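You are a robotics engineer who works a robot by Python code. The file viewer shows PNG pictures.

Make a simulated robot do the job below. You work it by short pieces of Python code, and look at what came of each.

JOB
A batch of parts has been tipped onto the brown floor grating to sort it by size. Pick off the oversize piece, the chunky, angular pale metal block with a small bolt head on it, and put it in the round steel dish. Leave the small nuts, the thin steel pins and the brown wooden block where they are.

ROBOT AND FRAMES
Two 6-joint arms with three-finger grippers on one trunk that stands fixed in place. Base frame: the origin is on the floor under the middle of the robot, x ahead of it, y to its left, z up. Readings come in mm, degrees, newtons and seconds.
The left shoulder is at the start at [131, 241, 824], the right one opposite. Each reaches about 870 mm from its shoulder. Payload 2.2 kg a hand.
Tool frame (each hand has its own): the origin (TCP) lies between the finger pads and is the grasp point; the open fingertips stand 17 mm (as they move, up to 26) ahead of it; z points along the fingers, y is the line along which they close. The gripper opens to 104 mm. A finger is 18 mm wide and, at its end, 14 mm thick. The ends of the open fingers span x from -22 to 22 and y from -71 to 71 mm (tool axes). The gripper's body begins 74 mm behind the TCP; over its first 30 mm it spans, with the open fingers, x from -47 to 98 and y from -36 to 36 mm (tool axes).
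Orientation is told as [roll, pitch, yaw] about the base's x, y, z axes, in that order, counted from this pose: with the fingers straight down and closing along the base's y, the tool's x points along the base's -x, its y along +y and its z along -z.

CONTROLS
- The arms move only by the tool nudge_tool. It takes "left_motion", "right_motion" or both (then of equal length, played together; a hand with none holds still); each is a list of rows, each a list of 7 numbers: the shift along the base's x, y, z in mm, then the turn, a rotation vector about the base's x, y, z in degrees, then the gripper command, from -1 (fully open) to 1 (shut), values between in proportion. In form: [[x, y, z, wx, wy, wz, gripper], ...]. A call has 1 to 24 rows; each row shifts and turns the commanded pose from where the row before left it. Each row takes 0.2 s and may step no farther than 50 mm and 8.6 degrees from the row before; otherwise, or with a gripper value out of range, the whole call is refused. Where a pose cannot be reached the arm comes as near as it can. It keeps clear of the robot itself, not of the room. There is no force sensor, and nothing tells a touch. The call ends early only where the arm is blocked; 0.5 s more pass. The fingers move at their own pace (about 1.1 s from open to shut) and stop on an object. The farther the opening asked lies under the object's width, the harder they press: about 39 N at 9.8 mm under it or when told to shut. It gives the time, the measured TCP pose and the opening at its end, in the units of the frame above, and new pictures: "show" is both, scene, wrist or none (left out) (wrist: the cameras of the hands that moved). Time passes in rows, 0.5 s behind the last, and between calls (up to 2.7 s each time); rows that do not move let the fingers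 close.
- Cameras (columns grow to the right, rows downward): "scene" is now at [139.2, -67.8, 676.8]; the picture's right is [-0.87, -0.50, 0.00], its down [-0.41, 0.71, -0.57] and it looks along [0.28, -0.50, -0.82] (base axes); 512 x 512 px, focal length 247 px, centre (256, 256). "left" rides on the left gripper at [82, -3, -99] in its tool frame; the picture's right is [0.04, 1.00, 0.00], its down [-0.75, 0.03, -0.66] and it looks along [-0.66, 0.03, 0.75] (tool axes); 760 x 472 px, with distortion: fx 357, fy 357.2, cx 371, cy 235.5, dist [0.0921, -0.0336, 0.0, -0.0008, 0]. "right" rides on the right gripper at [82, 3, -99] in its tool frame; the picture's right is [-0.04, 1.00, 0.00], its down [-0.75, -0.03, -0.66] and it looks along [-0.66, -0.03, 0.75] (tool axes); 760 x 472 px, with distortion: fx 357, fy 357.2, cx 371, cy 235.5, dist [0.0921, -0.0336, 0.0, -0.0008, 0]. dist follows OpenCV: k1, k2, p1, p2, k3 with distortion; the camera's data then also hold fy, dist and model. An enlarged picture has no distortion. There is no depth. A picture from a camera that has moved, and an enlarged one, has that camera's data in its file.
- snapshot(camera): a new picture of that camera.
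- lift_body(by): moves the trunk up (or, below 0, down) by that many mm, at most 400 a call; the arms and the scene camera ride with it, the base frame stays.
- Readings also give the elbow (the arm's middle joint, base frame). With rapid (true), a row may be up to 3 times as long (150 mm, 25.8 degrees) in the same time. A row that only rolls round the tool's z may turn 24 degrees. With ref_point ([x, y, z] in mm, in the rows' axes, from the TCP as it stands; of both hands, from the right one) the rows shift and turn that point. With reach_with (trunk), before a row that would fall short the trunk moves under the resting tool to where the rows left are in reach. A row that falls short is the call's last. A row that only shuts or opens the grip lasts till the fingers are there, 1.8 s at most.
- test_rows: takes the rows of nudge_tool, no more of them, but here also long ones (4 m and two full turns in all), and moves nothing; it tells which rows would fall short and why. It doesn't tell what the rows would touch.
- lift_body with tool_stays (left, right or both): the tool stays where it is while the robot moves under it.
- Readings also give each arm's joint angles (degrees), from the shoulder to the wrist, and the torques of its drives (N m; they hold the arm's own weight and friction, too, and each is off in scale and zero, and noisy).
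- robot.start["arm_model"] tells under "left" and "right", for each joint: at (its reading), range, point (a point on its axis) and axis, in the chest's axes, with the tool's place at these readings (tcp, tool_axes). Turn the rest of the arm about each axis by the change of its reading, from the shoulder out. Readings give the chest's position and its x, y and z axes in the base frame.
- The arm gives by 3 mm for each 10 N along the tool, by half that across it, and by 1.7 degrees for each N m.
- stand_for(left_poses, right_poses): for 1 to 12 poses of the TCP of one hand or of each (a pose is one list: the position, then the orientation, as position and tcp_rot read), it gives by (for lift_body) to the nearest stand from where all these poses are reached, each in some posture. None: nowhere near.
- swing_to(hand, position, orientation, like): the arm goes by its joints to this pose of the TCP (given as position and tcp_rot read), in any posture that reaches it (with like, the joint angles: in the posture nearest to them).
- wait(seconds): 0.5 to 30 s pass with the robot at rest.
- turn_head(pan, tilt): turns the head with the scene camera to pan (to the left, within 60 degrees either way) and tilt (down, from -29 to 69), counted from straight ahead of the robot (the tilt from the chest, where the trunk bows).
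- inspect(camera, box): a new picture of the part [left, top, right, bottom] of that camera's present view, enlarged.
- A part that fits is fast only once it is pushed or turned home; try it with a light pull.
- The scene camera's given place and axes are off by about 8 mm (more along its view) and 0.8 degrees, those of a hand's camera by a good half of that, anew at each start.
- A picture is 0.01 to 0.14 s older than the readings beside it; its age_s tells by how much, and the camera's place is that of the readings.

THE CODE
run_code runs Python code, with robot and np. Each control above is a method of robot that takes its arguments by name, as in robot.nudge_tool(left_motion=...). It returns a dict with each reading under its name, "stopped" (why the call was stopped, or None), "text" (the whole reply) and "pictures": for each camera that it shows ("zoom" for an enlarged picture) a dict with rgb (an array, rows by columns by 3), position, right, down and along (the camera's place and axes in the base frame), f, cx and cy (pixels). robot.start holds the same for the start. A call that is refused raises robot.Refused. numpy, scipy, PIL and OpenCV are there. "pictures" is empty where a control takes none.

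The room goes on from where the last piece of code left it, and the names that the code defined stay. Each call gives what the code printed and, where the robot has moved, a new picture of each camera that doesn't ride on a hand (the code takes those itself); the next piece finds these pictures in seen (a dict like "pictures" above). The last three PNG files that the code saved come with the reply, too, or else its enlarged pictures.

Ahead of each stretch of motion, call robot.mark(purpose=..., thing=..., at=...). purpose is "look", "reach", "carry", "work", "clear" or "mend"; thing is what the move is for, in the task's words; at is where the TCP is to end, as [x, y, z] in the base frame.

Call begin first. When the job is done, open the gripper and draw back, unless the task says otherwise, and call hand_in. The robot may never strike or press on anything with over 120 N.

Request:
begin()

```text
The code runs in /workdir/runs/start0.
t: 0.0
left_position: [477.4, 241.2, 320.0]
left_tcp_rot: [0.0, -0.1, 0.0]
left_opening: 103.9
left_joint angles: [26.1, 0.0, 0.0, 104.4, 0.0, -104.7, 0.0]
left_joint torques: [9.51, -0.15, -0.02, 8.49, 0.0, -0.05, 0.04]
left_elbow: [159.9, 242.5, 483.2]
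right_position: [247.1, -380.6, 320.2]
right_tcp_rot: [0.0, 0.0, 0.0]
right_opening: 103.9
right_joint angles: [-24.4, 54.8, 0.0, 128.2, 34.4, -67.9, 33.0]
right_joint torques: [-0.85, 7.7, 0.04, 5.98, 0.06, 0.02, -0.08]
right_elbow: [3.0, -519.2, 673.9]
trunk travel left (down, up): [-25.0, 717.0]
chest position: [114.3, 0.2, 833.6]
chest axes: [[0.8997, 0.0, -0.4365], [0.0, 1.0, 0.0001], [0.4365, -0.0001, 0.8997]]
head pan, tilt: [-60.2, 55.1]
at 0 s; pictures: scene
```

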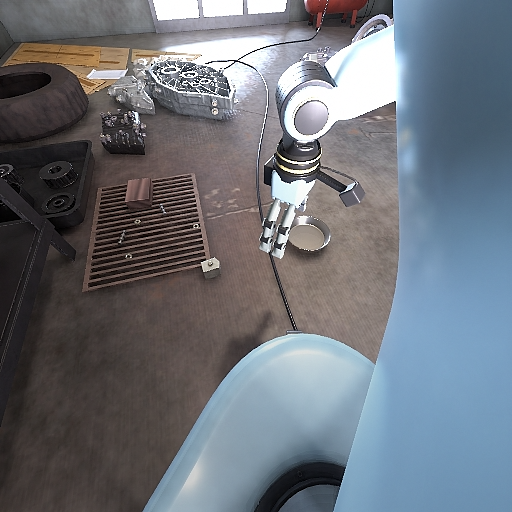

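```python
from PIL import Image
print(robot.start.keys())
sc=robot.start['pictures']['scene']
print({k:v for k,v in sc.items() if k!='rgb'})
print(robot.start['arm_model'])
z=robot.inspect(camera='scene',box=[70,160,250,340]); Image.fromarray(z['pictures']['zoom']['rgb']).save('a.png')
z2=robot.inspect(camera='scene',box=[175,230,245,300]); Image.fromarray(z2['pictures']['zoom']['rgb']).save('b.png')
r=robot.snapshot(camera='right'); Image.fromarray(r['pictures']['right']['rgb']).save('c.png')
print({k:v for k,v in r['pictures']['right'].items() if k!='rgb'})
print({k:v for k,v in z2['pictures']['zoom'].items() if k!='rgb'})
```

```text
dict_keys(['stopped', 'text', 't', 'left_position', 'left_tcp_rot', 'left_opening', 'left_joint angles', 'left_joint torques', 'left_elbow', 'right_position', 'right_tcp_rot', 'right_opening', 'right_joint angles', 'right_joint torques', 'right_elbow', 'trunk travel left (down, up)', 'chest position', 'chest axes', 'head pan, tilt', 'pictures', 'arm_model'])
{'position': array([139.2, -67.8, 676.8]), 'right': array([-8.674e-01, -4.976e-01,  3.000e-04]), 'down': array([-0.4081,  0.7112, -0.5724]), 'along': array([ 0.2846, -0.4966, -0.82  ]), 'f': 246.7, 'cx': 256.0, 'cy': 256.0, 'age_s': 0.096}
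{'left': {'at': [26.15, 0.0, 0.0, 104.38, 0.0, -104.67, 0.0], 'range': [[-66.0, 170.0], [-23.0, 147.0], [0.0, 0.0], [2.0, 144.0], [-164.0, 164.0], [-115.0, 115.0], [-172.0, 172.0]], 'point': [[19.6, 170.3, 0.1], [19.6, 241.3, 0.1], [65.0, 241.3, -92.3], [198.3, 241.3, -294.5], [295.1, 241.3, -251.7], [458.8, 241.3, -111.7], [482.8, 241.3, -161.1]], 'axis': [[-0.0001, -1.0, 0.0001], [0.8975, 0.0, 0.441], [0.0, 0.0, 0.0], [0.0, -1.0, 0.0001], [-0.7599, 0.0, -0.6501], [0.0, -1.0, 0.0001], [-0.4365, 0.0001, 0.8997]], 'slides': [False, False, False, False, False, False, False], 'tcp': [551.4, 241.2, -302.6], 'tool_axes': [[-0.8997, 0.0, -0.4365], [0.0, 1.0, -0.0001], [0.4365, -0.0001, -0.8997]]}, 'right': {'at': [-24.36, 54.75, 0.0, 128.18, 34.38, -67.93, 32.97], 'range': [[-66.0, 170.0], [-23.0, 147.0], [0.0, 0.0], [2.0, 144.0], [-164.0, 164.0], [-115.0, 115.0], [-172.0, 172.0]], 'point': [[19.6, -170.1, 0.1], [19.6, -241.1, 0.2], [-4.9, -325.2, -54.0], [-34.3, -521.4, -192.8], [64.6, -489.8, -213.0], [250.6, -381.0, -212.8], [274.6, -381.0, -262.3]], 'axis': [[-0.0001, -1.0, 0.0001], [-0.9112, 0.0001, 0.4121], [0.0, 0.0, 0.0], [0.3365, -0.577, 0.7442], [0.8633, 0.5047, 0.001], [0.4901, -0.8388, 0.237], [0.436, 0.0005, -0.8999]], 'slides': [False, False, False, False, False, False, False], 'tcp': [343.1, -380.9, -403.7], 'tool_axes': [[-0.8999, -0.0004, -0.436], [-0.0006, 1.0, 0.0003], [0.436, 0.0005, -0.8999]]}}
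{'position': array([ 163.8, -376.2,  418.9]), 'right': array([4.110e-02, 9.991e-01, 9.000e-04]), 'down': array([ 0.7539, -0.0316,  0.6563]), 'along': array([ 0.6557, -0.0263, -0.7545]), 'f': 357.0, 'cx': 371.0, 'cy': 235.5, 'fy': 357.2, 'dist': array([ 0.0921, -0.0336,  0.    , -0.0008,  0.    ]), 'model': 'radial', 'age_s': 0.098}
{'position': array([139.2, -67.8, 676.8]), 'right': array([-8.674e-01, -4.976e-01,  3.000e-04]), 'down': array([-0.4081,  0.7112, -0.5724]), 'along': array([ 0.2846, -0.4966, -0.82  ]), 'f': 1804.4, 'cx': 592.5, 'cy': 190.2, 'age_s': 0.096}
at 0 s; pictures: a.png, b.png, c.png
```

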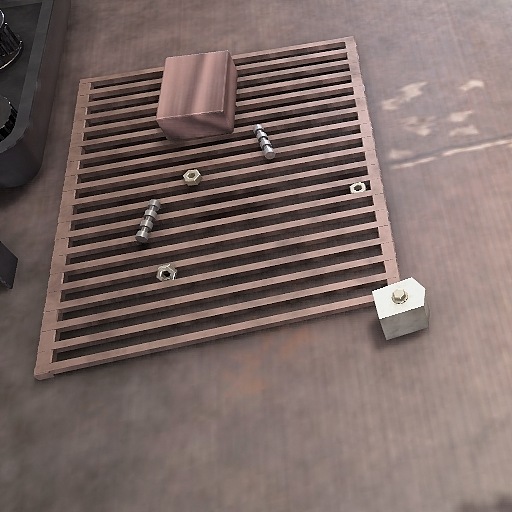

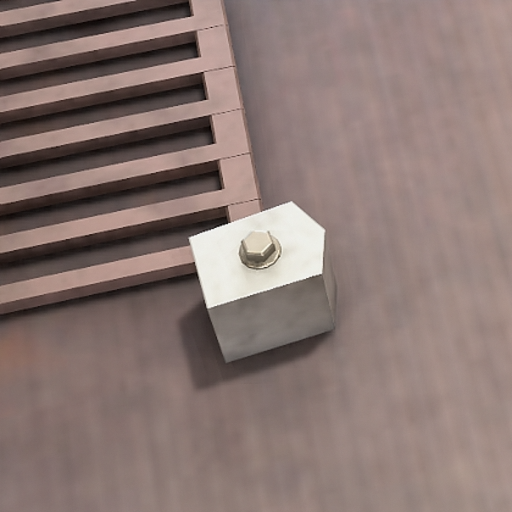

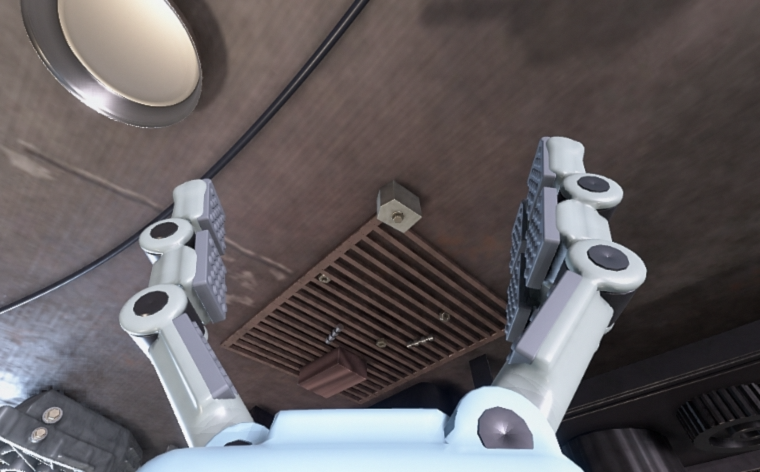

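```python
zr=robot.inspect(camera='right',box=[360,168,440,248])['pictures']['zoom']; Image.fromarray(zr['rgb']).save('a.png')
zd=robot.inspect(camera='scene',box=[275,200,345,270])['pictures']['zoom']; Image.fromarray(zd['rgb']).save('b.png')
zrd=robot.inspect(camera='right',box=[0,0,240,150])['pictures']['zoom']; Image.fromarray(zrd['rgb']).save('c.png')
zs=z2['pictures']['zoom']
for q in (zr,zd,zrd): print({k:v for k,v in q.items() if k!='rgb'}, q['rgb'].shape)
```

```text
{'position': array([ 163.8, -376.2,  418.9]), 'right': array([4.110e-02, 9.991e-01, 9.000e-04]), 'down': array([ 0.7539, -0.0316,  0.6563]), 'along': array([ 0.6557, -0.0263, -0.7545]), 'f': 2116.6, 'cx': 208.7, 'cy': 398.4, 'age_s': 0.098} (473, 760, 3)
{'position': array([139.2, -67.8, 676.8]), 'right': array([-8.674e-01, -4.976e-01,  3.000e-04]), 'down': array([-0.4081,  0.7112, -0.5724]), 'along': array([ 0.2846, -0.4966, -0.82  ]), 'f': 1804.4, 'cx': -139.0, 'cy': 409.6, 'age_s': 0.096} (512, 512, 3)
{'position': array([ 163.8, -376.2,  418.9]), 'right': array([4.110e-02, 9.991e-01, 9.000e-04]), 'down': array([ 0.7539, -0.0316,  0.6563]), 'along': array([ 0.6557, -0.0263, -0.7545]), 'f': 1156.8, 'cx': 1150.4, 'cy': 733.6, 'age_s': 0.098} (473, 760, 3)
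at 0 s; pictures: a.png, b.png, c.png
```

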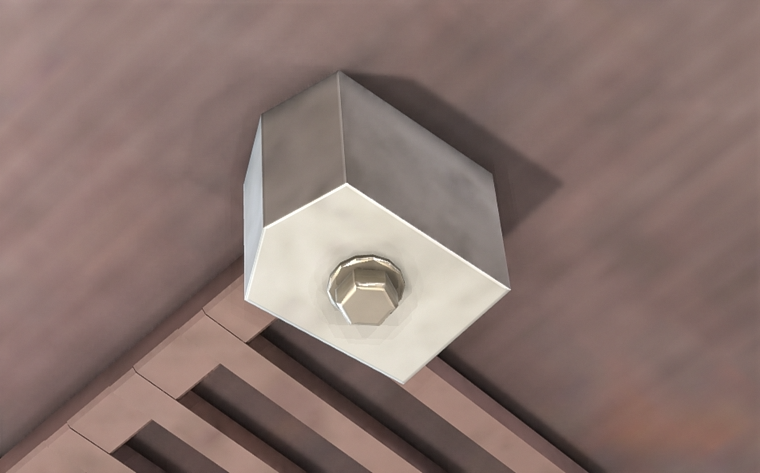

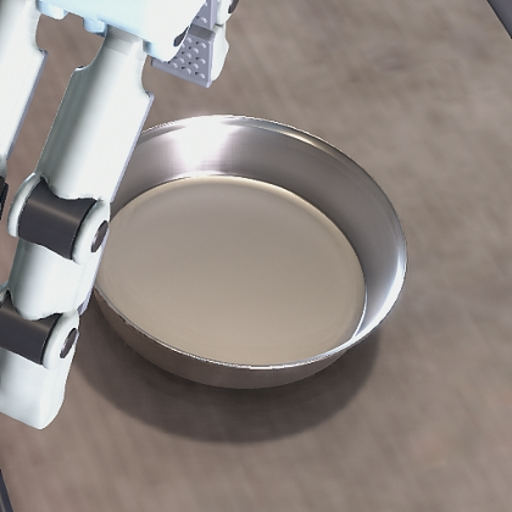

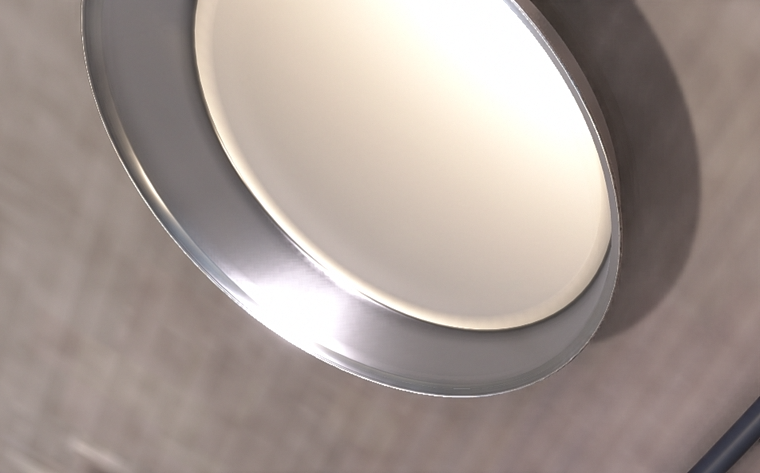

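```python
def ray(c,u,v):
    d=c['along']+c['right']*(u-c['cx'])/c['f']+c['down']*(v-c['cy'])/c['f']
    return np.array(c['position'],float), d/np.linalg.norm(d)
def tri(*rs):
    A=np.zeros((3,3));b=np.zeros(3)
    for p,d in rs:
        M=np.eye(3)-np.outer(d,d);A+=M;b+=M@p
    x=np.linalg.solve(A,b)
    return x,[round(float(np.linalg.norm(np.cross(x-p,d))),1) for p,d in rs]
def onz(c,u,v,z):
    p,d=ray(c,u,v); return p+d*(z-p[2])/d[2]
def proj(c,x):
    q=np.array(x)-c['position']; w=q@c['along']
    return np.array([c['cx']+c['f']*(q@c['right'])/w, c['cy']+c['f']*(q@c['down'])/w])
np.set_printoptions(precision=1,suppress=True)
S=dict(A=(190,238),B=(292,202),C=(325,230),D=(322,273),E=(207,308),Eb=(226,362),Db=(333,329),bolt=(258,242))
Rr=dict(A=(403,384),B=(245,299),C=(265,227),D=(346,183),E=(510,290),Eb=(492,174),Db=(339,71),bolt=(367,306))
for k in S:
    print(k,*tri(ray(zs,*S[k]),ray(zr,*Rr[k])))
for k in ('Eb','Db'): print(k,onz(zs,*S[k],0),onz(zr,*Rr[k],0))
rim_s=[(150,127),(220,115),(300,132),(370,178),(407,260),(390,312),(340,350),(260,368),(180,353),(120,315)]
rim_r=[(82,30),(95,100),(135,185),(200,268),(300,347),(400,390),(470,398),(550,375),(600,320),(621,240),(605,140),(570,60),(530,3)]
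def fit(c,pts,z):
    P=np.array([onz(c,*p,z)[:2] for p in pts]);A=np.c_[2*P,np.ones(len(P))];s=np.linalg.lstsq(A,(P**2).sum(1),rcond=None)[0]
    r=np.sqrt(s[2]+s[0]**2+s[1]**2);return s[:2],round(r,1),round(np.std(np.linalg.norm(P-s[:2],axis=1)),2)
for z in (0,20,30,40,50,60): print(z,fit(zd,rim_s,z),fit(zrd,rim_r,z))
```

```text
A [ 491.3 -344.6   42.6] [2.6, 2.6]
B [ 464.8 -381.    42.3] [2.8, 2.8]
C [ 444.1 -375.9   43.1] [2.7, 2.7]
D [ 433.2 -358.    42.7] [2.6, 2.6]
E [ 464.6 -320.8   42.2] [2.6, 2.6]
Eb [ 463.5 -320.5   -1.3] [2.8, 2.8]
Db [ 433.4 -357.3   -2.3] [2.8, 2.8]
bolt [ 461.4 -353.7   50.3] [2.6, 2.6]
Eb [ 465.7 -321.5    0. ] [ 459.3 -319.9    0. ]
Db [ 435.2 -357.9    0. ] [ 428.9 -356.6    0. ]
0 (array([ 265.2, -660.5]), np.float64(80.6), np.float64(0.69)) (array([ 263.1, -642.8]), np.float64(82.7), np.float64(0.85))
20 (array([ 261.4, -643. ]), np.float64(78.2), np.float64(0.67)) (array([ 258.4, -630.1]), np.float64(78.7), np.float64(0.81))
30 (array([ 259.6, -634.3]), np.float64(77.1), np.float64(0.66)) (array([ 256. , -623.7]), np.float64(76.7), np.float64(0.79))
40 (array([ 257.7, -625.5]), np.float64(75.9), np.float64(0.65)) (array([ 253.6, -617.3]), np.float64(74.8), np.float64(0.77))
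50 (array([ 255.9, -616.7]), np.float64(74.7), np.float64(0.64)) (array([ 251.3, -611. ]), np.float64(72.8), np.float64(0.75))
60 (array([ 254., -608.]), np.float64(73.5), np.float64(0.63)) (array([ 248.9, -604.6]), np.float64(70.8), np.float64(0.73))
at 0 s; pictures: none, as the robot has not moved
```

```python
# grating points: inner corners of slots at the side frame
for s,r in [((219,162),(217,363)),((210,115),(151,419)),((227,206),(279,319))]:
    print(*tri(ray(zs,*s),ray(zr,*r)))
for s,r in [((248,153),(133,368)),((241,108),(68,426)),((258,199),(202,311))]:
    print(*tri(ray(zs,*s),ray(zr,*r)))
for z in (8,12):
  print([onz(zs,*p,z) for p in [(0,305),(190,262),(258,199),(228,30)]])
  print([onz(zr,*p,z) for p in [(425,368),(560,470),(202,311),(68,426)]])
for yaw in (52,):
    print(robot.stand_for(right_poses=[[462,-353,38,0,0,yaw]])['text'])
    for y2 in (52,20,0,-30):
        print(y2,robot.stand_for(right_poses=[[462,-353,38,0,0,yaw],[255,-620,42,0,0,y2]])['text'])
print(robot.test_rows(right_motion=[[215,27,-200,0,0,52,-1],[0,0,-82,0,0,0,-1],[0,0,80,0,0,0,1],[-207,-267,0,0,0,-30,1],[0,0,-80,0,0,0,1]])['text'])
```

```text
[ 513.1 -391.3   16.1] [9.0, 9.0]
[ 531.5 -409.5   16.7] [9.7, 9.7]
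[ 497.  -374.7   16.7] [7.3, 7.3]
[ 516.9 -411.3    4.7] [3.6, 3.6]
[ 533.9 -429.5    7.1] [3.5, 3.5]
[ 497.5 -392.4    5.9] [3.2, 3.2]
[array([ 563.6, -292.6,    8. ]), array([ 505.7, -351.3,    8. ]), array([ 499.6, -393.6,    8. ]), array([ 570.5, -467.1,    8. ])]
[array([ 513. , -335.2,    8. ]), array([ 549.9, -298.5,    8. ]), array([ 492.1, -391. ,    8. ]), array([ 528.9, -427.5,    8. ])]
[array([ 561. , -291.3,   12. ]), array([ 503.5, -349.6,   12. ]), array([ 497.4, -391.7,   12. ]), array([ 567.9, -464.7,   12. ])]
[array([ 509.6, -335.6,   12. ]), array([ 546.2, -299.3,   12. ]), array([ 488.9, -390.9,   12. ]), array([ 525.3, -427. ,   12. ])]
by: None
52 by: None
20 by: None
0 by: None
-30 by: None
right hand would fall short: row 2, 5 (row 2: the arm is stretched; short by 11.0 mm and 0.0 degrees; no clear posture reaches the last pose from here; with reach_with the robot looks for a place from which the rows are in reach)
at 0 s; pictures: scene
```

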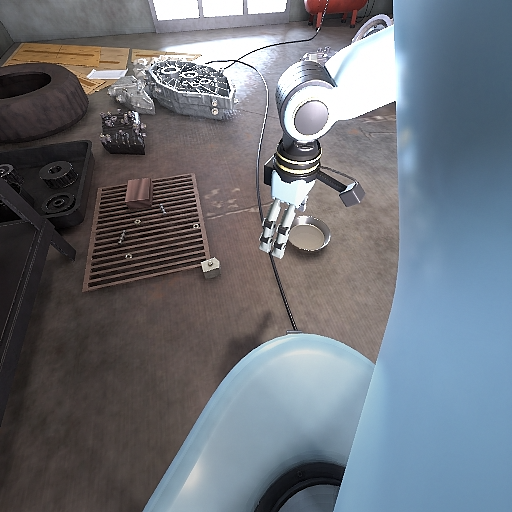

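```python
from scipy.spatial.transform import Rotation as Rot
def Rm(rpy): return Rot.from_euler('xyz',rpy,degrees=True)
def lean(yaw,dirdeg,ang):
    # tool tips point outward along dirdeg
    a=np.radians(dirdeg); ax=np.array([np.sin(a),-np.cos(a),0])
    return Rot.from_rotvec(ax*ang,degrees=True)*Rm([0,0,yaw])
for z in (38,45,50,55,60,70):
    print(z,robot.stand_for(right_poses=[[462,-353,z,0,0,52]])['text'])
for ang in (3,6,9,12,15):
    e=lean(52,-38,ang).as_euler('xyz',degrees=True)
    print(ang,e,robot.stand_for(right_poses=[[462,-353,38,*e.tolist()]])['text'])
for ang in (0,3,6,9,12,15,20):
    e=lean(30,-72,ang).as_euler('xyz',degrees=True)
    print('dish',ang,e,robot.stand_for(right_poses=[[255,-620,42,*e.tolist()]])['text'])
print(robot.test_rows(right_motion=[[215,27,-200,0,0,52,-1],[0,0,-82,0,0,0,-1]])['text'])
print(robot.test_rows(right_motion=[[8,-240,-200,0,0,20,-1],[0,0,-78,0,0,0,-1]])['text'])
```

```text
38 by: None
45 by: None
50 by: None
55 by: None
60 by: None
70 by: None
3 [-3.  0. 52.] by: None
6 [-6.  0. 52.] by: None
9 [-9.  0. 52.] by: None
12 [-12.   0.  52.] by: None
15 [-15.   0.  52.] by: None
dish 0 [ 0.  0. 30.] by: None
dish 3 [-2.9  0.6 30. ] by: None
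dish 6 [-5.9  1.2 29.9] by: None
dish 9 [-8.8  1.9 29.9] by: None
dish 12 [-11.7   2.5  29.7] by: None
dish 15 [-14.7   3.1  29.6] by: None
dish 20 [-19.6   4.1  29.3] by: None
right hand would fall short: row 2 (row 2: the arm is stretched; short by 11.0 mm and 0.0 degrees; no clear posture reaches the last pose from here; with reach_with the robot looks for a place from which the rows are in reach)
right hand would fall short: row 2 (row 2: the arm is stretched; short by 41.0 mm and 0.0 degrees; no clear posture reaches the last pose from here; with reach_with the robot looks for a place from which the rows are in reach)
at 0 s; pictures: scene
```

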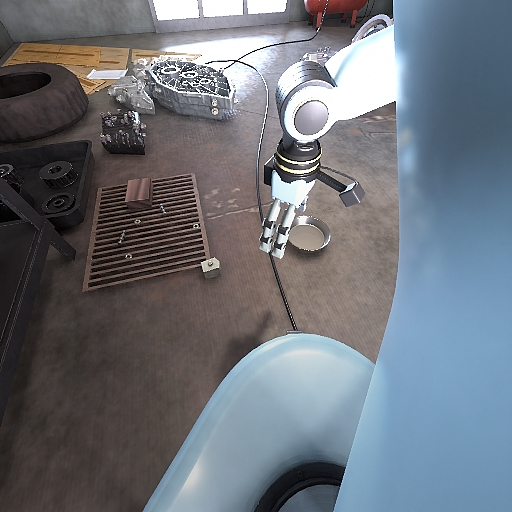

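```python
for z in (320,200,150,120,100,90,80):
    r=robot.stand_for(right_poses=[[462,-353,z,0,0,52]]); print(z,r['text'])
print(r)
am=robot.start['arm_model']['right']
CP=np.array(robot.start['chest position']); CA=np.array(robot.start['chest axes']).T
def fk(q,CP=CP,CA=CA):
    R=np.eye(3);t=np.zeros(3)
    for i in range(7):
        a=np.array(am['axis'][i]);p=np.array(am['point'][i])
        if np.linalg.norm(a)<.5: continue
        Ri=Rot.from_rotvec(a/np.linalg.norm(a)*(q[i]-am['at'][i]),degrees=True).as_matrix()
        t=R@(p-Ri@p)+t;R=R@Ri
    return CP+CA@(R@np.array(am['tcp'])+t), CA@R@np.array(am['tool_axes']).T
print(fk(am['at']))
for p in am['point']: print(CP+CA@np.array(p))
def test(p,R,start=None):
    p0=np.array(robot.start['right_position']);R0=Rm(robot.start['right_tcp_rot'])
    w=(R*R0.inv()).as_rotvec(degrees=True)
    return robot.test_rows(right_motion=[[*(np.array(p)-p0).tolist(),*w.tolist(),-1]])['text']
for ang in (0,3,6,9,12): print(ang,test([462,-353,38],lean(52,-38,ang)))
for ang in (0,6,12,18,24): print('dish',ang,test([255,-620,42],lean(30,-72,ang)))
```

```text
320 by: 0.0
200 by: 0.0
150 by: 0.0
120 by: 0.0
100 by: 0.0
90 by: 0.0
80 by: None
{'stopped': None, 'text': 'by: None', 'by': None, 'pictures': {}}
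(array([ 246.8, -380.7,  320.6]), array([[-1., -0., -0.],
       [-0.,  1.,  0.],
       [ 0.,  0., -1.]]))
[ 132.  -169.9  825.1]
[ 132.  -240.9  825.2]
[  86.3 -325.   787.1]
[  -0.7 -521.2  675.1]
[  79.4 -489.6  613.7]
[ 246.9 -380.8  532.7]
[ 246.9 -380.8  477.7]
0 right hand would fall short: row 1 (row 1: the arm is stretched; short by 10.0 mm and 1.0 degrees; no clear posture reaches the last pose from here; with reach_with the robot looks for a place from which the rows are in reach)
3 right hand would fall short: row 1 (row 1: the arm is stretched; short by 5.0 mm and 1.0 degrees; no clear posture reaches the last pose from here; with reach_with the robot looks for a place from which the rows are in reach)
6 every row is in reach
9 every row is in reach
12 every row is in reach
dish 0 right hand would fall short: row 1 (row 1: the arm is stretched; short by 34.0 mm and 3.0 degrees; no clear posture reaches the last pose from here; with reach_with the robot looks for a place from which the rows are in reach)
dish 6 right hand would fall short: row 1 (row 1: the arm is stretched; short by 23.0 mm and 2.0 degrees; no clear posture reaches the last pose from here; with reach_with the robot looks for a place from which the rows are in reach)
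dish 12 right hand would fall short: row 1 (row 1: the arm is stretched; short by 14.0 mm and 1.0 degrees; no clear posture reaches the last pose from here; with reach_with the robot looks for a place from which the rows are in reach)
dish 18 right hand would fall short: row 1 (row 1: the arm is stretched; short by 7.0 mm and 1.0 degrees; no clear posture reaches the last pose from here; with reach_with the robot looks for a place from which the rows are in reach)
dish 24 right hand would fall short: row 1 (row 1: the arm is stretched; short by 4.0 mm and 0.0 degrees; no clear posture reaches the last pose from here; with reach_with the robot looks for a place from which the rows are in reach)
at 0 s; pictures: scene
```

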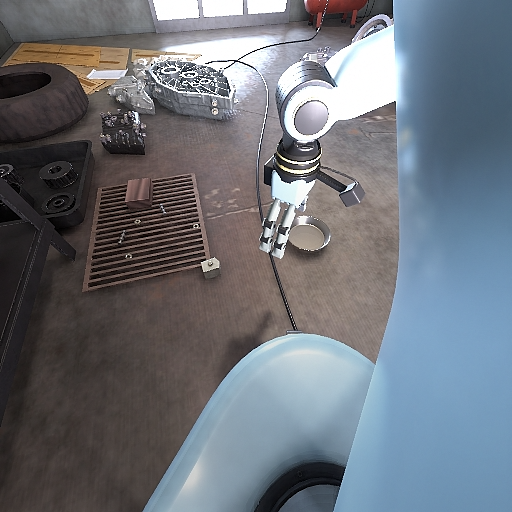

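```python
l=robot.snapshot(camera='left'); Image.fromarray(l['pictures']['left']['rgb']).save('a.png')
```

```text
at 0 s; pictures: a.png
```

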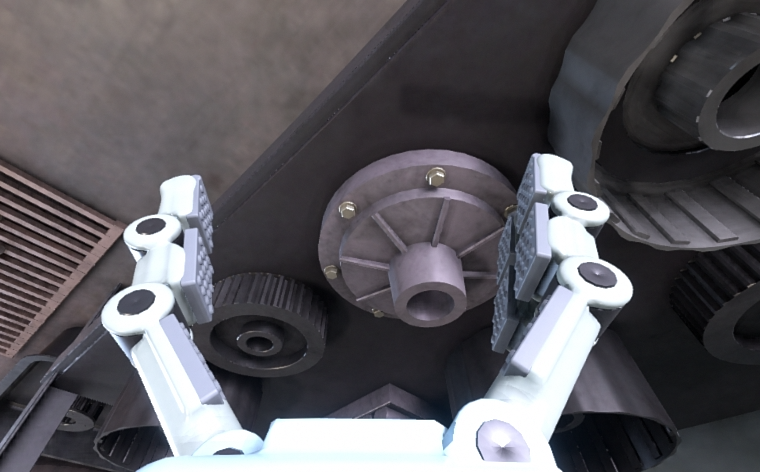

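```python
robot.mark(purpose='reach',thing='oversize pale metal block',at=[462,-353,40])
r=robot.lift_body(by=-25,tool_stays='left'); print(r['text'])
cur=r
def test(p,R):
    p0=np.array(cur['right_position']);R0=Rm(cur['right_tcp_rot'])
    w=(R*R0.inv()).as_rotvec(degrees=True)
    return robot.test_rows(right_motion=[[*(np.array(p)-p0).tolist(),*w.tolist(),-1]])['text'][:110]
for ang in (0,3): print(ang,test([462,-353,36],lean(52,-38,ang)))
for ang in (10,15,20): print('pitch',ang,test([462,-353,36],lean(52,52,ang)))
for ang in (0,6,12,18): print('dish',ang,test([255,-620,42],lean(30,-72,ang)))
```

```text
t: 1.7
left_position: [477.5, 241.3, 320.2]
left_tcp_rot: [0.0, -0.1, 0.0]
left_opening: 103.9
left_joint angles: [27.8, 0.0, 0.0, 109.7, 0.0, -109.4, 0.0]
left_joint torques: [8.82, 0.1, -0.1, 8.23, 0.01, -0.05, 0.0]
left_elbow: [168.0, 242.0, 452.8]
right_position: [246.1, -380.6, 294.0]
right_tcp_rot: [0.0, 0.1, 0.0]
right_opening: 103.9
right_joint angles: [-24.1, 55.9, 0.0, 128.7, 33.8, -66.4, 34.5]
right_joint torques: [-1.11, 7.19, 0.08, 5.82, 0.06, 0.0, -0.06]
right_elbow: [8.2, -524.9, 657.6]
trunk travel left (down, up): [0.0, 742.0]
chest position: [124.2, -0.4, 809.1]
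chest axes: [[0.8816, 0.0001, -0.4721], [0.0, 1.0, 0.0001], [0.4721, -0.0001, 0.8816]]
head pan, tilt: [-51.7, 55.1]
0 every row is in reach
3 every row is in reach
pitch 10 every row is in reach
pitch 15 every row is in reach
pitch 20 every row is in reach
dish 0 right hand would fall short: row 1 (row 1: the arm is stretched; short by 13.0 mm and 1.0 degrees; no clear po
dish 6 every row is in reach
dish 12 every row is in reach
dish 18 every row is in reach
at 2 s; pictures: scene
```

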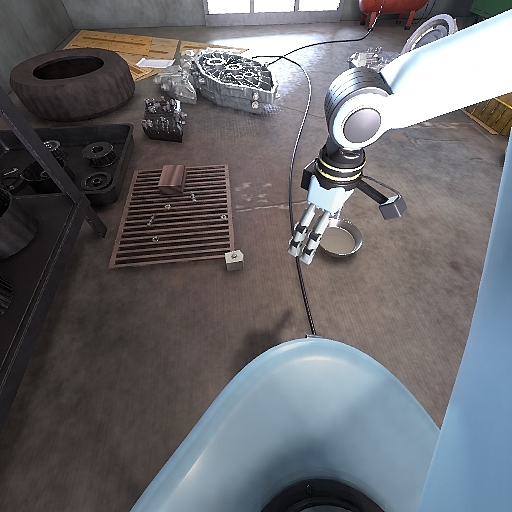

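```python
def rows_path(p0,R0,pts,R1,n,g0,g1):
    # bezier through control pts, smoothstep timing
    C=[np.array(p0,float)]+[np.array(p,float) for p in pts]
    def bez(s):
        Q=C[:]
        while len(Q)>1: Q=[(1-s)*a+s*b for a,b in zip(Q[:-1],Q[1:])]
        return Q[0]
    w=(R1*R0.inv()).as_rotvec(degrees=True); rows=[];sp=0
    for i in range(1,n+1):
        t=i/n;s=3*t*t-2*t**3
        rows.append([*(bez(s)-bez(sp)).tolist(),*(w*(s-sp)).tolist(),float(g0+(g1-g0)*s)]);sp=s
    return rows
def chk(rows):
    a=np.array(rows);return np.linalg.norm(a[:,:3],axis=1).max(),np.linalg.norm(a[:,3:6],axis=1).max()
Rg=lean(52,52,12); Rd=Rot.from_euler('z',-95,degrees=True)*Rg
p0=np.array(cur['right_position']);R0=Rm(cur['right_tcp_rot'])
G=np.array([463,-352,42.]); pre=G-Rg.apply([0,0,1])*85
print(pre)
route=[[*(pre-p0).tolist(),*(Rg*R0.inv()).as_rotvec(degrees=True).tolist(),-.35],[*(G-pre).tolist(),0,0,0,-.35],[0,0,80,0,0,0,1],[-208,-268,0,0,0,-95,1],[0,0,-80,0,0,0,1]]
t=robot.test_rows(right_motion=route)['text'];print(t)
rows=rows_path(p0,R0,[[pre[0]-20,pre[1]-5,240],pre],Rg,11,-1,-.35);print(chk(rows))
if 'every row' in t:
    robot.mark(purpose='reach',thing='oversize pale metal block',at=G.tolist())
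    cur=robot.nudge_tool(right_motion=rows,show='wrist');print(cur['text'])
    w1=cur['pictures']['right'];Image.fromarray(w1['rgb']).save('a.png')
```

```text
[ 473.9 -338.1  -41.1]
right hand would fall short: row 1, 2 (row 1: the arm is stretched; short by 53.0 mm and 7.0 degrees; another posture of the arm reaches the last pose; with reach_with the robot looks for a place from which the rows are in reach)
(np.float64(57.220824641130385), np.float64(7.247294897254113))
at 2 s; pictures: scene
```

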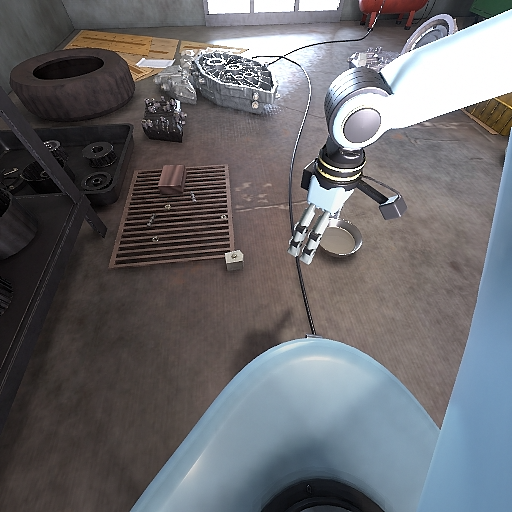

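```python
pre=G+Rg.apply([0,0,1])*85
print(pre)
route=[[*(pre-p0).tolist(),*(Rg*R0.inv()).as_rotvec(degrees=True).tolist(),-.35],[*(G-pre).tolist(),0,0,0,-.35],[0,0,80,0,0,0,1],[-208,-268,0,0,0,-95,1],[0,0,-80,0,0,0,1]]
t=robot.test_rows(right_motion=route)['text'];print(t)
rows=rows_path(p0,R0,[[pre[0]-25,pre[1]-10,230],pre],Rg,11,-1,-.35);print(chk(rows))
if 'every row' in t and pre[2]>110:
    robot.mark(purpose='reach',thing='oversize pale metal block',at=G.tolist())
    cur=robot.nudge_tool(right_motion=rows,show='wrist');print(cur['text'])
    w1=cur['pictures']['right'];Image.fromarray(w1['rgb']).save('a.png')
```

```text
[ 452.1 -365.9  125.1]
every row is in reach
(np.float64(38.66885326369808), np.float64(7.247294897254113))
t: 4.3
left_position: [477.5, 241.3, 320.1]
left_tcp_rot: [0.0, -0.1, 0.0]
left_opening: 103.9
left_joint angles: [27.8, 0.0, 0.0, 109.6, 0.0, -109.3, 0.0]
left_joint torques: [9.16, 0.51, 0.15, 8.6, 0.03, -0.02, -0.01]
left_elbow: [168.0, 242.0, 452.8]
right_position: [453.4, -367.1, 125.3]
right_tcp_rot: [0.0, -11.9, 51.9]
right_opening: 70.8
right_joint angles: [23.4, 20.0, 0.0, 72.2, 32.8, -62.8, -63.2]
right_joint torques: [8.07, 7.31, 0.26, 6.62, 0.2, 0.16, -0.12]
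right_elbow: [142.6, -357.2, 478.6]
right joints allow a turn about the tool's z of: [230.0, -110.0]
trunk travel left (down, up): [0.0, 742.0]
chest position: [124.2, -0.4, 809.1]
chest axes: [[0.8815, 0.0001, -0.4721], [0.0, 1.0, 0.0001], [0.4721, -0.0001, 0.8815]]
head pan, tilt: [-51.6, 55.1]
at 4 s; pictures: scene, a.png
```

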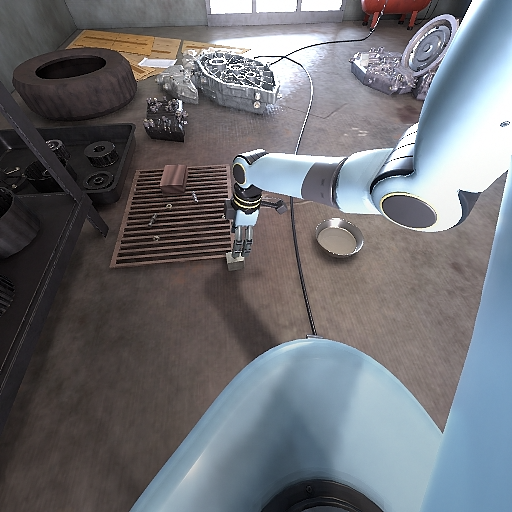

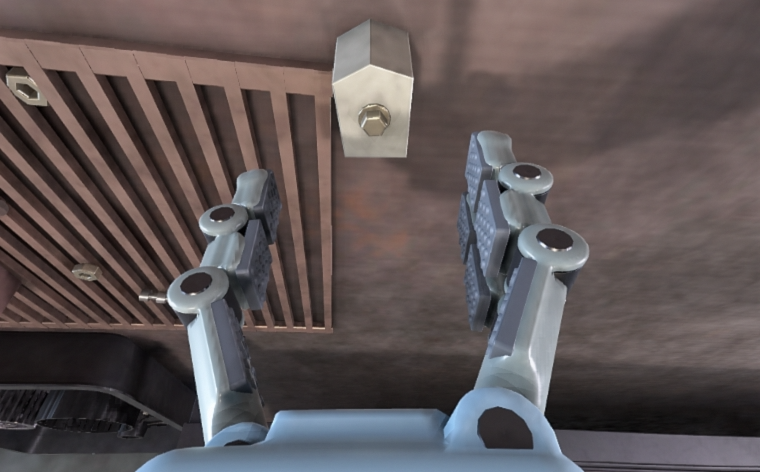

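```python
zw=robot.inspect(camera='right',box=[230,5,490,175])['pictures']['zoom']; Image.fromarray(zw['rgb']).save('a.png')
zd2=robot.inspect(camera='scene',box=[305,205,375,275])['pictures']['zoom']; Image.fromarray(zd2['rgb']).save('b.png')
zs2=robot.inspect(camera='scene',box=[205,220,275,290])['pictures']['zoom']; Image.fromarray(zs2['rgb']).save('c.png')
for q in (zw,zd2): print({k:v for k,v in q.items() if k!='rgb'}, q['rgb'].shape)
```

```text
{'position': array([ 387.6, -442.7,  206. ]), 'right': array([-0.8,  0.6,  0. ]), 'down': array([0.4, 0.5, 0.8]), 'along': array([ 0.5,  0.6, -0.6]), 'f': 1029.3, 'cx': 410.3, 'cy': 644.1, 'age_s': 0.079} (473, 760, 3)
{'position': array([150.6, -61.2, 653.3]), 'right': array([-0.8, -0.6,  0. ]), 'down': array([-0.5,  0.6, -0.6]), 'along': array([ 0.4, -0.4, -0.8]), 'f': 1804.4, 'cx': -358.4, 'cy': 373.0, 'age_s': 0.112} (512, 512, 3)
at 4 s; pictures: a.png, b.png, c.png
```

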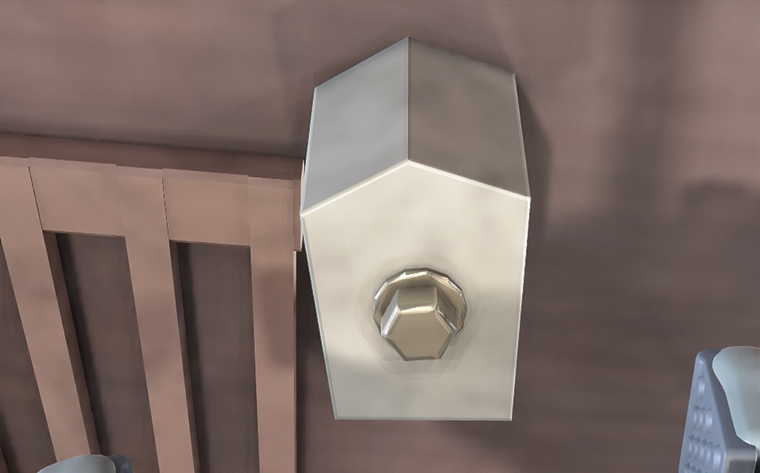

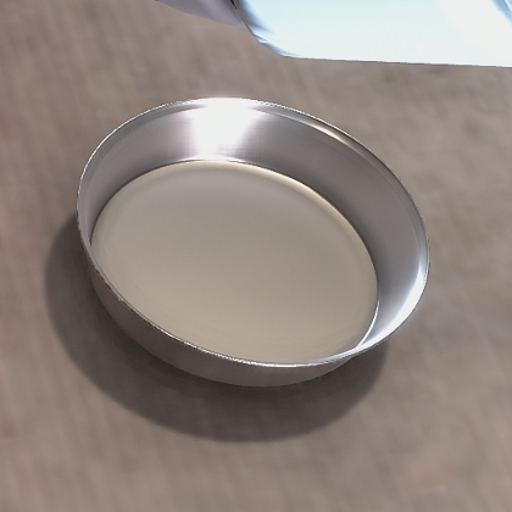

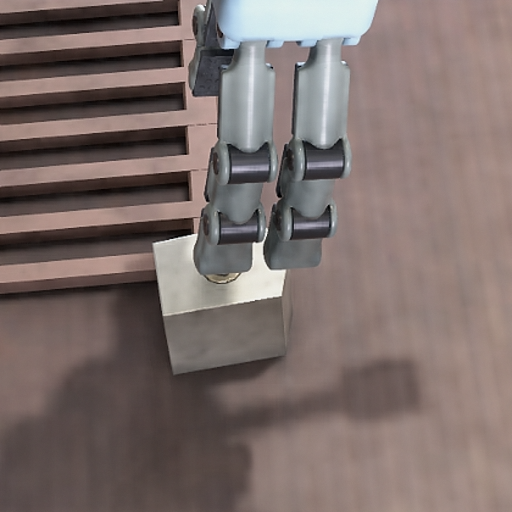

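```python
W=dict(A=(335,419),B=(301,213),C=(408,160),D=(530,198),E=(511,420),Db=(514,73),bolt=(419,333))
Rn=Rm(cur['right_tcp_rot']);pn=np.array(cur['right_position'])
U=np.array([np.cos(np.radians(52)),np.sin(np.radians(52)),0]);V=np.array([-U[1],U[0],0])
P={}
for k in W:
    x,e=tri(ray(zw,*W[k]),ray(zr,*Rr[k])); x2,e2=tri(ray(zw,*W[k]),ray(zs,*S[k]));P[k]=x
    print(k,x,e,x2,e2,'uv',np.array([(x-G)@U,(x-G)@V]),np.array([(x2-G)@U,(x2-G)@V]))
print('Bb',tri(ray(zw,314,88),ray(zr,244,182)),'Cb',tri(ray(zw,408,37),ray(zr,261,116)))
# grating seams on outer edge
for w_,r_ in [((248,177),(202,311)),((162,170),(133,368)),((116,166),(133,368)),((169,240),(279,319)),((250,246),(279,319)),((169,240),(243,345)),((43,231),(217,363)),((125,236),(217,363))]:
    print(w_,r_,*tri(ray(zw,*w_),ray(zr,*r_)))
for z in (8,12):
    x=onz(zw,296,300,z);print(z,x,(x-G)@V)
rim2=[(77,215),(95,155),(150,111),(220,97),(300,113),(370,155),(415,210),(429,260),(415,310),(370,349),(300,365),(220,355),(150,323),(100,276)]
bot2=[(91,245),(110,196),(160,167),(210,160),(280,175),(340,213),(375,265),(378,305),(360,345)]
for z in (30,35,40,45): print(z,fit(zd2,rim2,z),fit(zd,rim_s,z),fit(zrd,rim_r,z))
bot_r=[(196,40),(205,105),(250,190),(320,265),(400,312),(490,331),(560,313),(605,260)]
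for z in (0,3,6): print('bot',z,fit(zd2,bot2,z),fit(zrd,bot_r,z))
```

```text
A [ 490.1 -343.5   40.4] [0.0, 0.0] [ 490.6 -345.1   44. ] [2.3, 2.3] uv [ 23.4 -16.1] [ 22.4 -17.4]
B [ 463.5 -380.    39.7] [0.1, 0.1] [ 463.8 -381.4   44.6] [2.4, 2.4] uv [-21.7 -17.6] [-22.7 -18.7]
C [ 443.6 -375.    39.4] [0.2, 0.2] [ 443.7 -376.7   44.9] [2.0, 2.0] uv [-30.1   1.2] [-31.4  -0. ]
D [ 431.6 -357.    40.6] [0.1, 0.1] [ 432.5 -358.6   44.9] [2.1, 2.1] uv [-23.3  21.6] [-24.   19.9]
E [ 462.4 -319.9   41. ] [0.1, 0.1] [ 463.6 -321.3   44. ] [2.5, 2.5] uv [24.9 20.3] [24.6 18.4]
Db [ 431.4 -356.7   -4.6] [0.4, 0.4] [ 432.6 -358.1    0.2] [2.5, 2.5] uv [-23.1  22. ] [-23.6  20.2]
bolt [ 459.9 -352.7   48.2] [0.2, 0.2] [ 460.6 -354.3   51.9] [2.3, 2.3] uv [-2.4  2. ] [-3.3  0.5]
Bb (array([ 463.8, -379.6,   -6.8]), [0.2, 0.2]) Cb (array([ 442.9, -375.2,   -4.3]), [0.5, 0.5])
(248, 177) (202, 311) [ 465.8 -390.1   40.2] [0.5, 0.5]
(162, 170) (133, 368) [ 465.  -405.4   60.6] [0.5, 0.5]
(116, 166) (133, 368) [ 478.4 -406.6   44.8] [0.5, 0.5]
(169, 240) (279, 319) [ 522.6 -371.5  -25.5] [0.1, 0.1]
(250, 246) (279, 319) [ 487.5 -372.5   16.8] [0.8, 0.8]
(169, 240) (243, 345) [ 504.  -381.3    7. ] [0.2, 0.2]
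(43, 231) (217, 363) [ 557.6 -388.9  -47.7] [1.5, 1.5]
(125, 236) (217, 363) [ 510.2 -388.     6.7] [0.0, 0.0]
8 [ 493.3 -354.3    8. ] -25.258720282517984
12 [ 491.1 -356.1   12. ] -24.67621047863055
30 (array([ 257.7, -634.5]), np.float64(76.9), np.float64(0.73)) (array([ 259.6, -634.3]), np.float64(77.1), np.float64(0.66)) (array([ 256. , -623.7]), np.float64(76.7), np.float64(0.79))
35 (array([ 256.9, -629.9]), np.float64(76.3), np.float64(0.73)) (array([ 258.6, -629.9]), np.float64(76.5), np.float64(0.65)) (array([ 254.8, -620.5]), np.float64(75.8), np.float64(0.78))
40 (array([ 256. , -625.3]), np.float64(75.7), np.float64(0.72)) (array([ 257.7, -625.5]), np.float64(75.9), np.float64(0.65)) (array([ 253.6, -617.3]), np.float64(74.8), np.float64(0.77))
45 (array([ 255.2, -620.7]), np.float64(75.0), np.float64(0.72)) (array([ 256.8, -621.1]), np.float64(75.3), np.float64(0.64)) (array([ 252.4, -614.2]), np.float64(73.8), np.float64(0.76))
bot 0 (array([ 257.6, -634.4]), np.float64(65.4), np.float64(0.35)) (array([ 257.4, -624.2]), np.float64(64.1), np.float64(0.24))
bot 3 (array([ 257.1, -631.8]), np.float64(65.1), np.float64(0.35)) (array([ 256.7, -622.4]), np.float64(63.6), np.float64(0.24))
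bot 6 (array([ 256.6, -629.1]), np.float64(64.8), np.float64(0.35)) (array([ 256.1, -620.6]), np.float64(63.2), np.float64(0.24))
at 4 s; pictures: none, as the robot has not moved
```

```python
G2=np.array([460.3,-353.0,43.])
robot.mark(purpose='reach',thing='oversize pale metal block',at=G2.tolist())
rows=rows_path(cur['right_position'],Rg,[G2],Rg,6,-.35,-.35)+[[0,0,0,0,0,0,1]]
cur=robot.nudge_tool(right_motion=rows,show='wrist');print(cur['text'])
Image.fromarray(cur['pictures']['right']['rgb']).save('a.png')
Image.fromarray(robot.inspect(camera='scene',box=[200,220,270,290])['pictures']['zoom']['rgb']).save('b.png')
```

```text
t: 6.9
left_position: [477.4, 241.4, 320.0]
left_tcp_rot: [0.0, 0.0, 0.0]
left_opening: 103.9
left_joint angles: [27.8, 0.0, 0.0, 109.6, 0.0, -109.3, 0.0]
left_joint torques: [9.05, -0.41, 0.26, 8.55, -0.01, -0.07, 0.02]
left_elbow: [168.0, 242.0, 452.8]
right_position: [459.4, -351.5, 42.9]
right_tcp_rot: [0.1, -11.7, 51.9]
right_opening: 38.4
right_joint angles: [35.3, 14.1, 0.0, 42.4, 32.9, -47.2, -75.0]
right_joint torques: [9.38, 6.36, 0.33, 4.98, 0.16, 0.1, -0.05]
right_elbow: [211.7, -324.7, 473.7]
right joints allow a turn about the tool's z of: [240.0, -90.0]
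trunk travel left (down, up): [0.0, 742.0]
chest position: [124.2, -0.3, 809.1]
chest axes: [[0.8816, 0.0, -0.4721], [0.0, 1.0, 0.0], [0.4721, 0.0, 0.8816]]
head pan, tilt: [-51.6, 55.1]
at 7 s; pictures: scene, a.png, b.png
```

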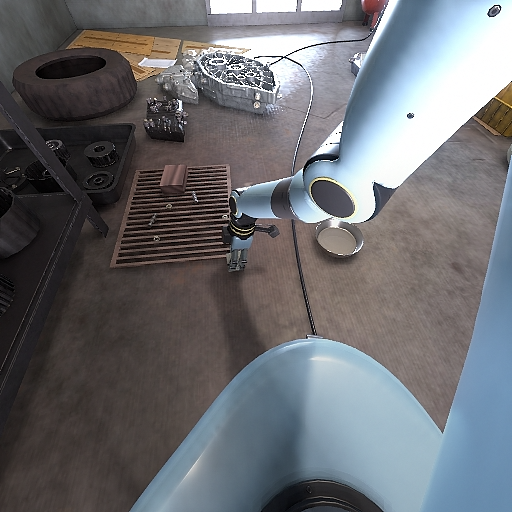

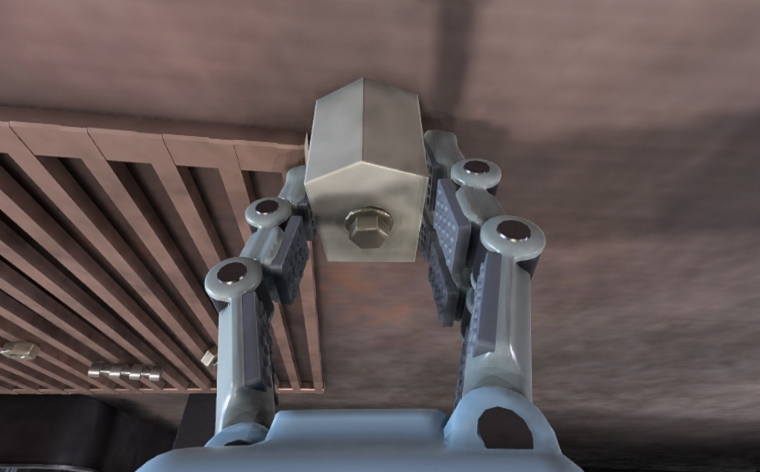

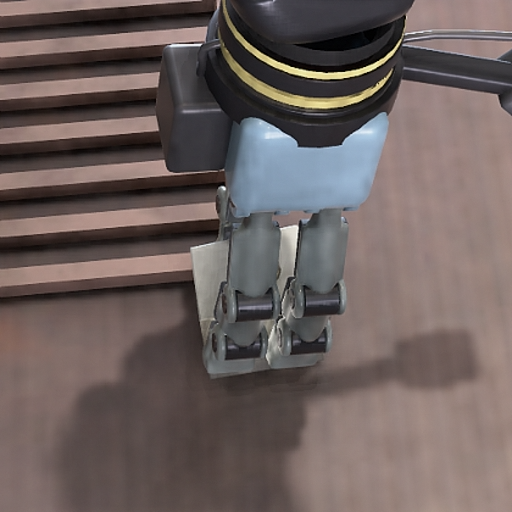

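```python
pg=np.array(cur['right_position']); hold0=cur['pictures']['right']['rgb']
D=np.array([256,-622,108.])
rows=rows_path(pg,Rg,[[pg[0],pg[1],175],[300,-580,150],D],Rd,17,1,1);print(chk(rows))
t=robot.test_rows(right_motion=rows+[[0,0,-63,0,0,0,1]])['text'];print(t)
if 'every row' in t:
    robot.mark(purpose='carry',thing='oversize pale metal block to the round steel dish',at=[256,-622,46])
    cur=robot.nudge_tool(right_motion=rows,show='wrist');print(cur['text'])
    w2=cur['pictures']['right'];Image.fromarray(w2['rgb']).save('a.png')
    zd3=robot.inspect(camera='scene',box=[295,185,385,275])['pictures']['zoom'];Image.fromarray(zd3['rgb']).save('b.png')
```

```text
(np.float64(40.78304381981839), np.float64(8.372684714024038))
every row is in reach
t: 10.8
left_position: [477.5, 241.3, 320.2]
left_tcp_rot: [0.0, -0.1, 0.0]
left_opening: 103.9
left_joint angles: [27.8, 0.0, 0.0, 109.6, 0.0, -109.3, 0.0]
left_joint torques: [8.83, 0.04, 0.47, 8.24, -0.04, -0.04, -0.02]
left_elbow: [168.0, 242.0, 452.8]
right_position: [256.6, -624.0, 108.7]
right_tcp_rot: [0.3, -12.0, -43.0]
right_opening: 38.4
right_joint angles: [2.1, 41.7, 0.0, 59.1, 55.0, -32.2, 17.1]
right_joint torques: [0.41, 15.19, 0.1, 2.31, 0.01, 0.48, -0.03]
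right_elbow: [56.2, -468.5, 554.8]
right joints allow a turn about the tool's z of: [150.0, -190.0]
trunk travel left (down, up): [0.0, 742.0]
chest position: [124.2, -0.5, 809.1]
chest axes: [[0.8815, 0.0001, -0.4721], [0.0, 1.0, 0.0003], [0.4721, -0.0003, 0.8815]]
head pan, tilt: [-51.6, 55.1]
at 11 s; pictures: scene, a.png, b.png
```

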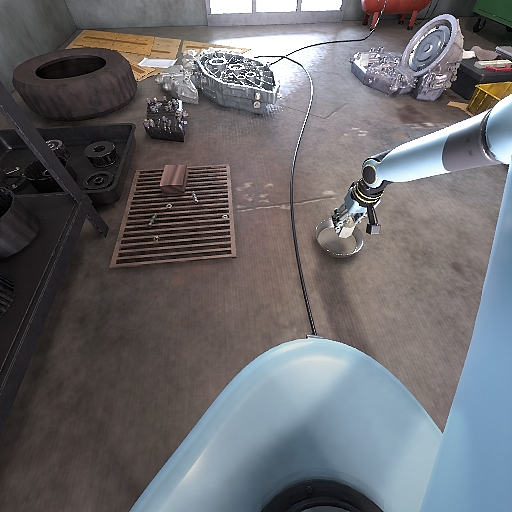

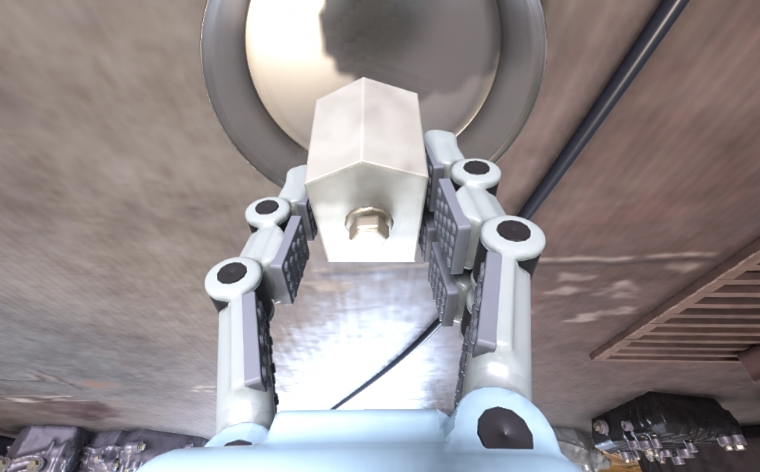

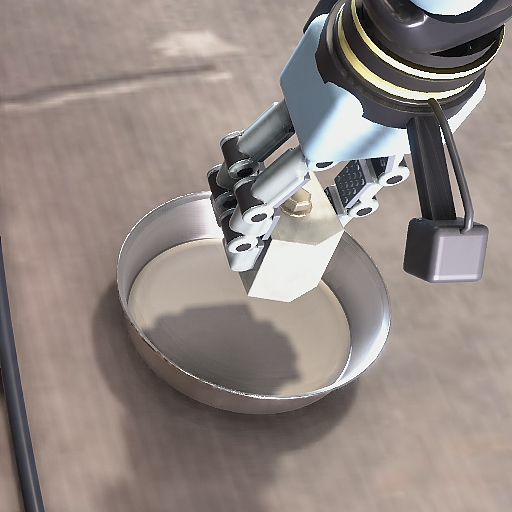

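```python
zw2=robot.inspect(camera='right',box=[180,0,570,243])['pictures']['zoom'];Image.fromarray(zw2['rgb']).save('a.png')
import cv2
def und(c,pts):
    K=np.array([[c['f'],0,c['cx']],[0,c['fy'],c['cy']],[0,0,1.]])
    return cv2.undistortPoints(np.array(pts,float).reshape(-1,1,2),K,np.array(c['dist']),P=K).reshape(-1,2)
rimw=und(w2,[(206,5),(201,48),(208,95),(235,148),(275,183),(503,156),(533,105),(547,48),(541,5)])
botw=und(w2,[(249,5),(246,40),(257,88),(280,124),(303,146),(460,134),(484,100),(500,45),(497,5)])
for z in (26,30,34,38,42): print(z,fit(w2,rimw,z),fit(zrd,rim_r,z),fit(zd2,rim2,z))
for z in (-6,-3,0,3,6): print('bot',z,fit(w2,botw,z),fit(zrd,bot_r,z),fit(zd2,bot2,z))
```

```text
26 (array([ 264. , -626.4]), np.float64(80.8), np.float64(0.46)) (array([ 256.9, -626.2]), np.float64(77.5), np.float64(0.8)) (array([ 258.4, -638.2]), np.float64(77.4), np.float64(0.74))
30 (array([ 262. , -624.6]), np.float64(78.8), np.float64(0.45)) (array([ 256. , -623.7]), np.float64(76.7), np.float64(0.79)) (array([ 257.7, -634.5]), np.float64(76.9), np.float64(0.73))
34 (array([ 260.1, -622.7]), np.float64(76.8), np.float64(0.44)) (array([ 255. , -621.2]), np.float64(76.0), np.float64(0.78)) (array([ 257. , -630.9]), np.float64(76.4), np.float64(0.73))
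38 (array([ 258.1, -620.9]), np.float64(74.8), np.float64(0.43)) (array([ 254.1, -618.6]), np.float64(75.2), np.float64(0.77)) (array([ 256.4, -627.2]), np.float64(75.9), np.float64(0.72))
42 (array([ 256.2, -619.1]), np.float64(72.9), np.float64(0.41)) (array([ 253.2, -616.1]), np.float64(74.4), np.float64(0.76)) (array([ 255.7, -623.5]), np.float64(75.4), np.float64(0.72))
bot -6 (array([ 264.6, -625.9]), np.float64(68.0), np.float64(0.67)) (array([ 258.7, -627.7]), np.float64(65.0), np.float64(0.24)) (array([ 258.6, -639.7]), np.float64(66.0), np.float64(0.35))
bot -3 (array([ 263.4, -624.8]), np.float64(66.9), np.float64(0.66)) (array([ 258.1, -625.9]), np.float64(64.6), np.float64(0.24)) (array([ 258.1, -637. ]), np.float64(65.7), np.float64(0.35))
bot 0 (array([ 262.1, -623.6]), np.float64(65.9), np.float64(0.65)) (array([ 257.4, -624.2]), np.float64(64.1), np.float64(0.24)) (array([ 257.6, -634.4]), np.float64(65.4), np.float64(0.35))
bot 3 (array([ 260.9, -622.5]), np.float64(64.8), np.float64(0.64)) (array([ 256.7, -622.4]), np.float64(63.6), np.float64(0.24)) (array([ 257.1, -631.8]), np.float64(65.1), np.float64(0.35))
bot 6 (array([ 259.7, -621.4]), np.float64(63.8), np.float64(0.63)) (array([ 256.1, -620.6]), np.float64(63.2), np.float64(0.24)) (array([ 256.6, -629.1]), np.float64(64.8), np.float64(0.35))
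at 11 s; pictures: a.png
```

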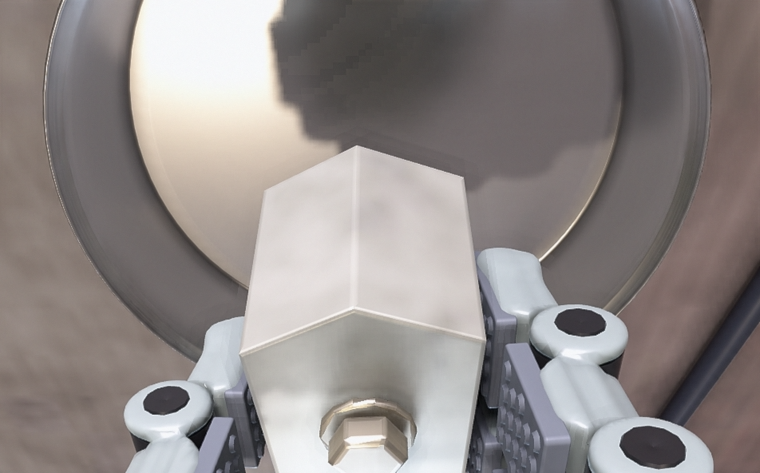

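```python
pc=np.array(cur['right_position'])
rows=rows_path(pc,Rd,[[257,-622,46.5]],Rd,7,1,1)
cur=robot.nudge_tool(right_motion=rows,show='wrist');print(cur['text'])
Image.fromarray(cur['pictures']['right']['rgb']).save('a.png')
Image.fromarray(robot.inspect(camera='scene',box=[305,200,380,275])['pictures']['zoom']['rgb']).save('b.png')
```

```text
t: 12.5
left_position: [477.1, 241.7, 318.7]
left_tcp_rot: [-0.1, 0.0, 0.0]
left_opening: 103.9
left_joint angles: [27.8, 0.0, 0.0, 109.5, 0.0, -109.2, 0.0]
left_joint torques: [9.53, -0.53, 0.12, 8.84, -0.04, -0.13, -0.03]
left_elbow: [168.8, 240.7, 456.5]
right_position: [257.0, -623.7, 53.4]
right_tcp_rot: [0.1, -11.7, -43.2]
right_opening: 37.8
right_joint angles: [18.3, 34.4, 0.0, 32.7, 64.8, -27.5, -8.0]
right_joint torques: [-0.28, 9.67, 0.07, 0.04, -0.35, 0.86, -0.29]
right_elbow: [122.1, -434.8, 516.6]
right joints allow a turn about the tool's z of: [180.0, -160.0]
trunk travel left (down, up): [0.0, 742.0]
chest position: [121.4, 1.9, 808.1]
chest axes: [[0.8821, -0.0008, -0.4711], [-0.0001, 1.0, -0.0019], [0.4711, 0.0017, 0.8821]]
head pan, tilt: [-51.6, 55.1]
at 13 s; pictures: scene, a.png, b.png
```

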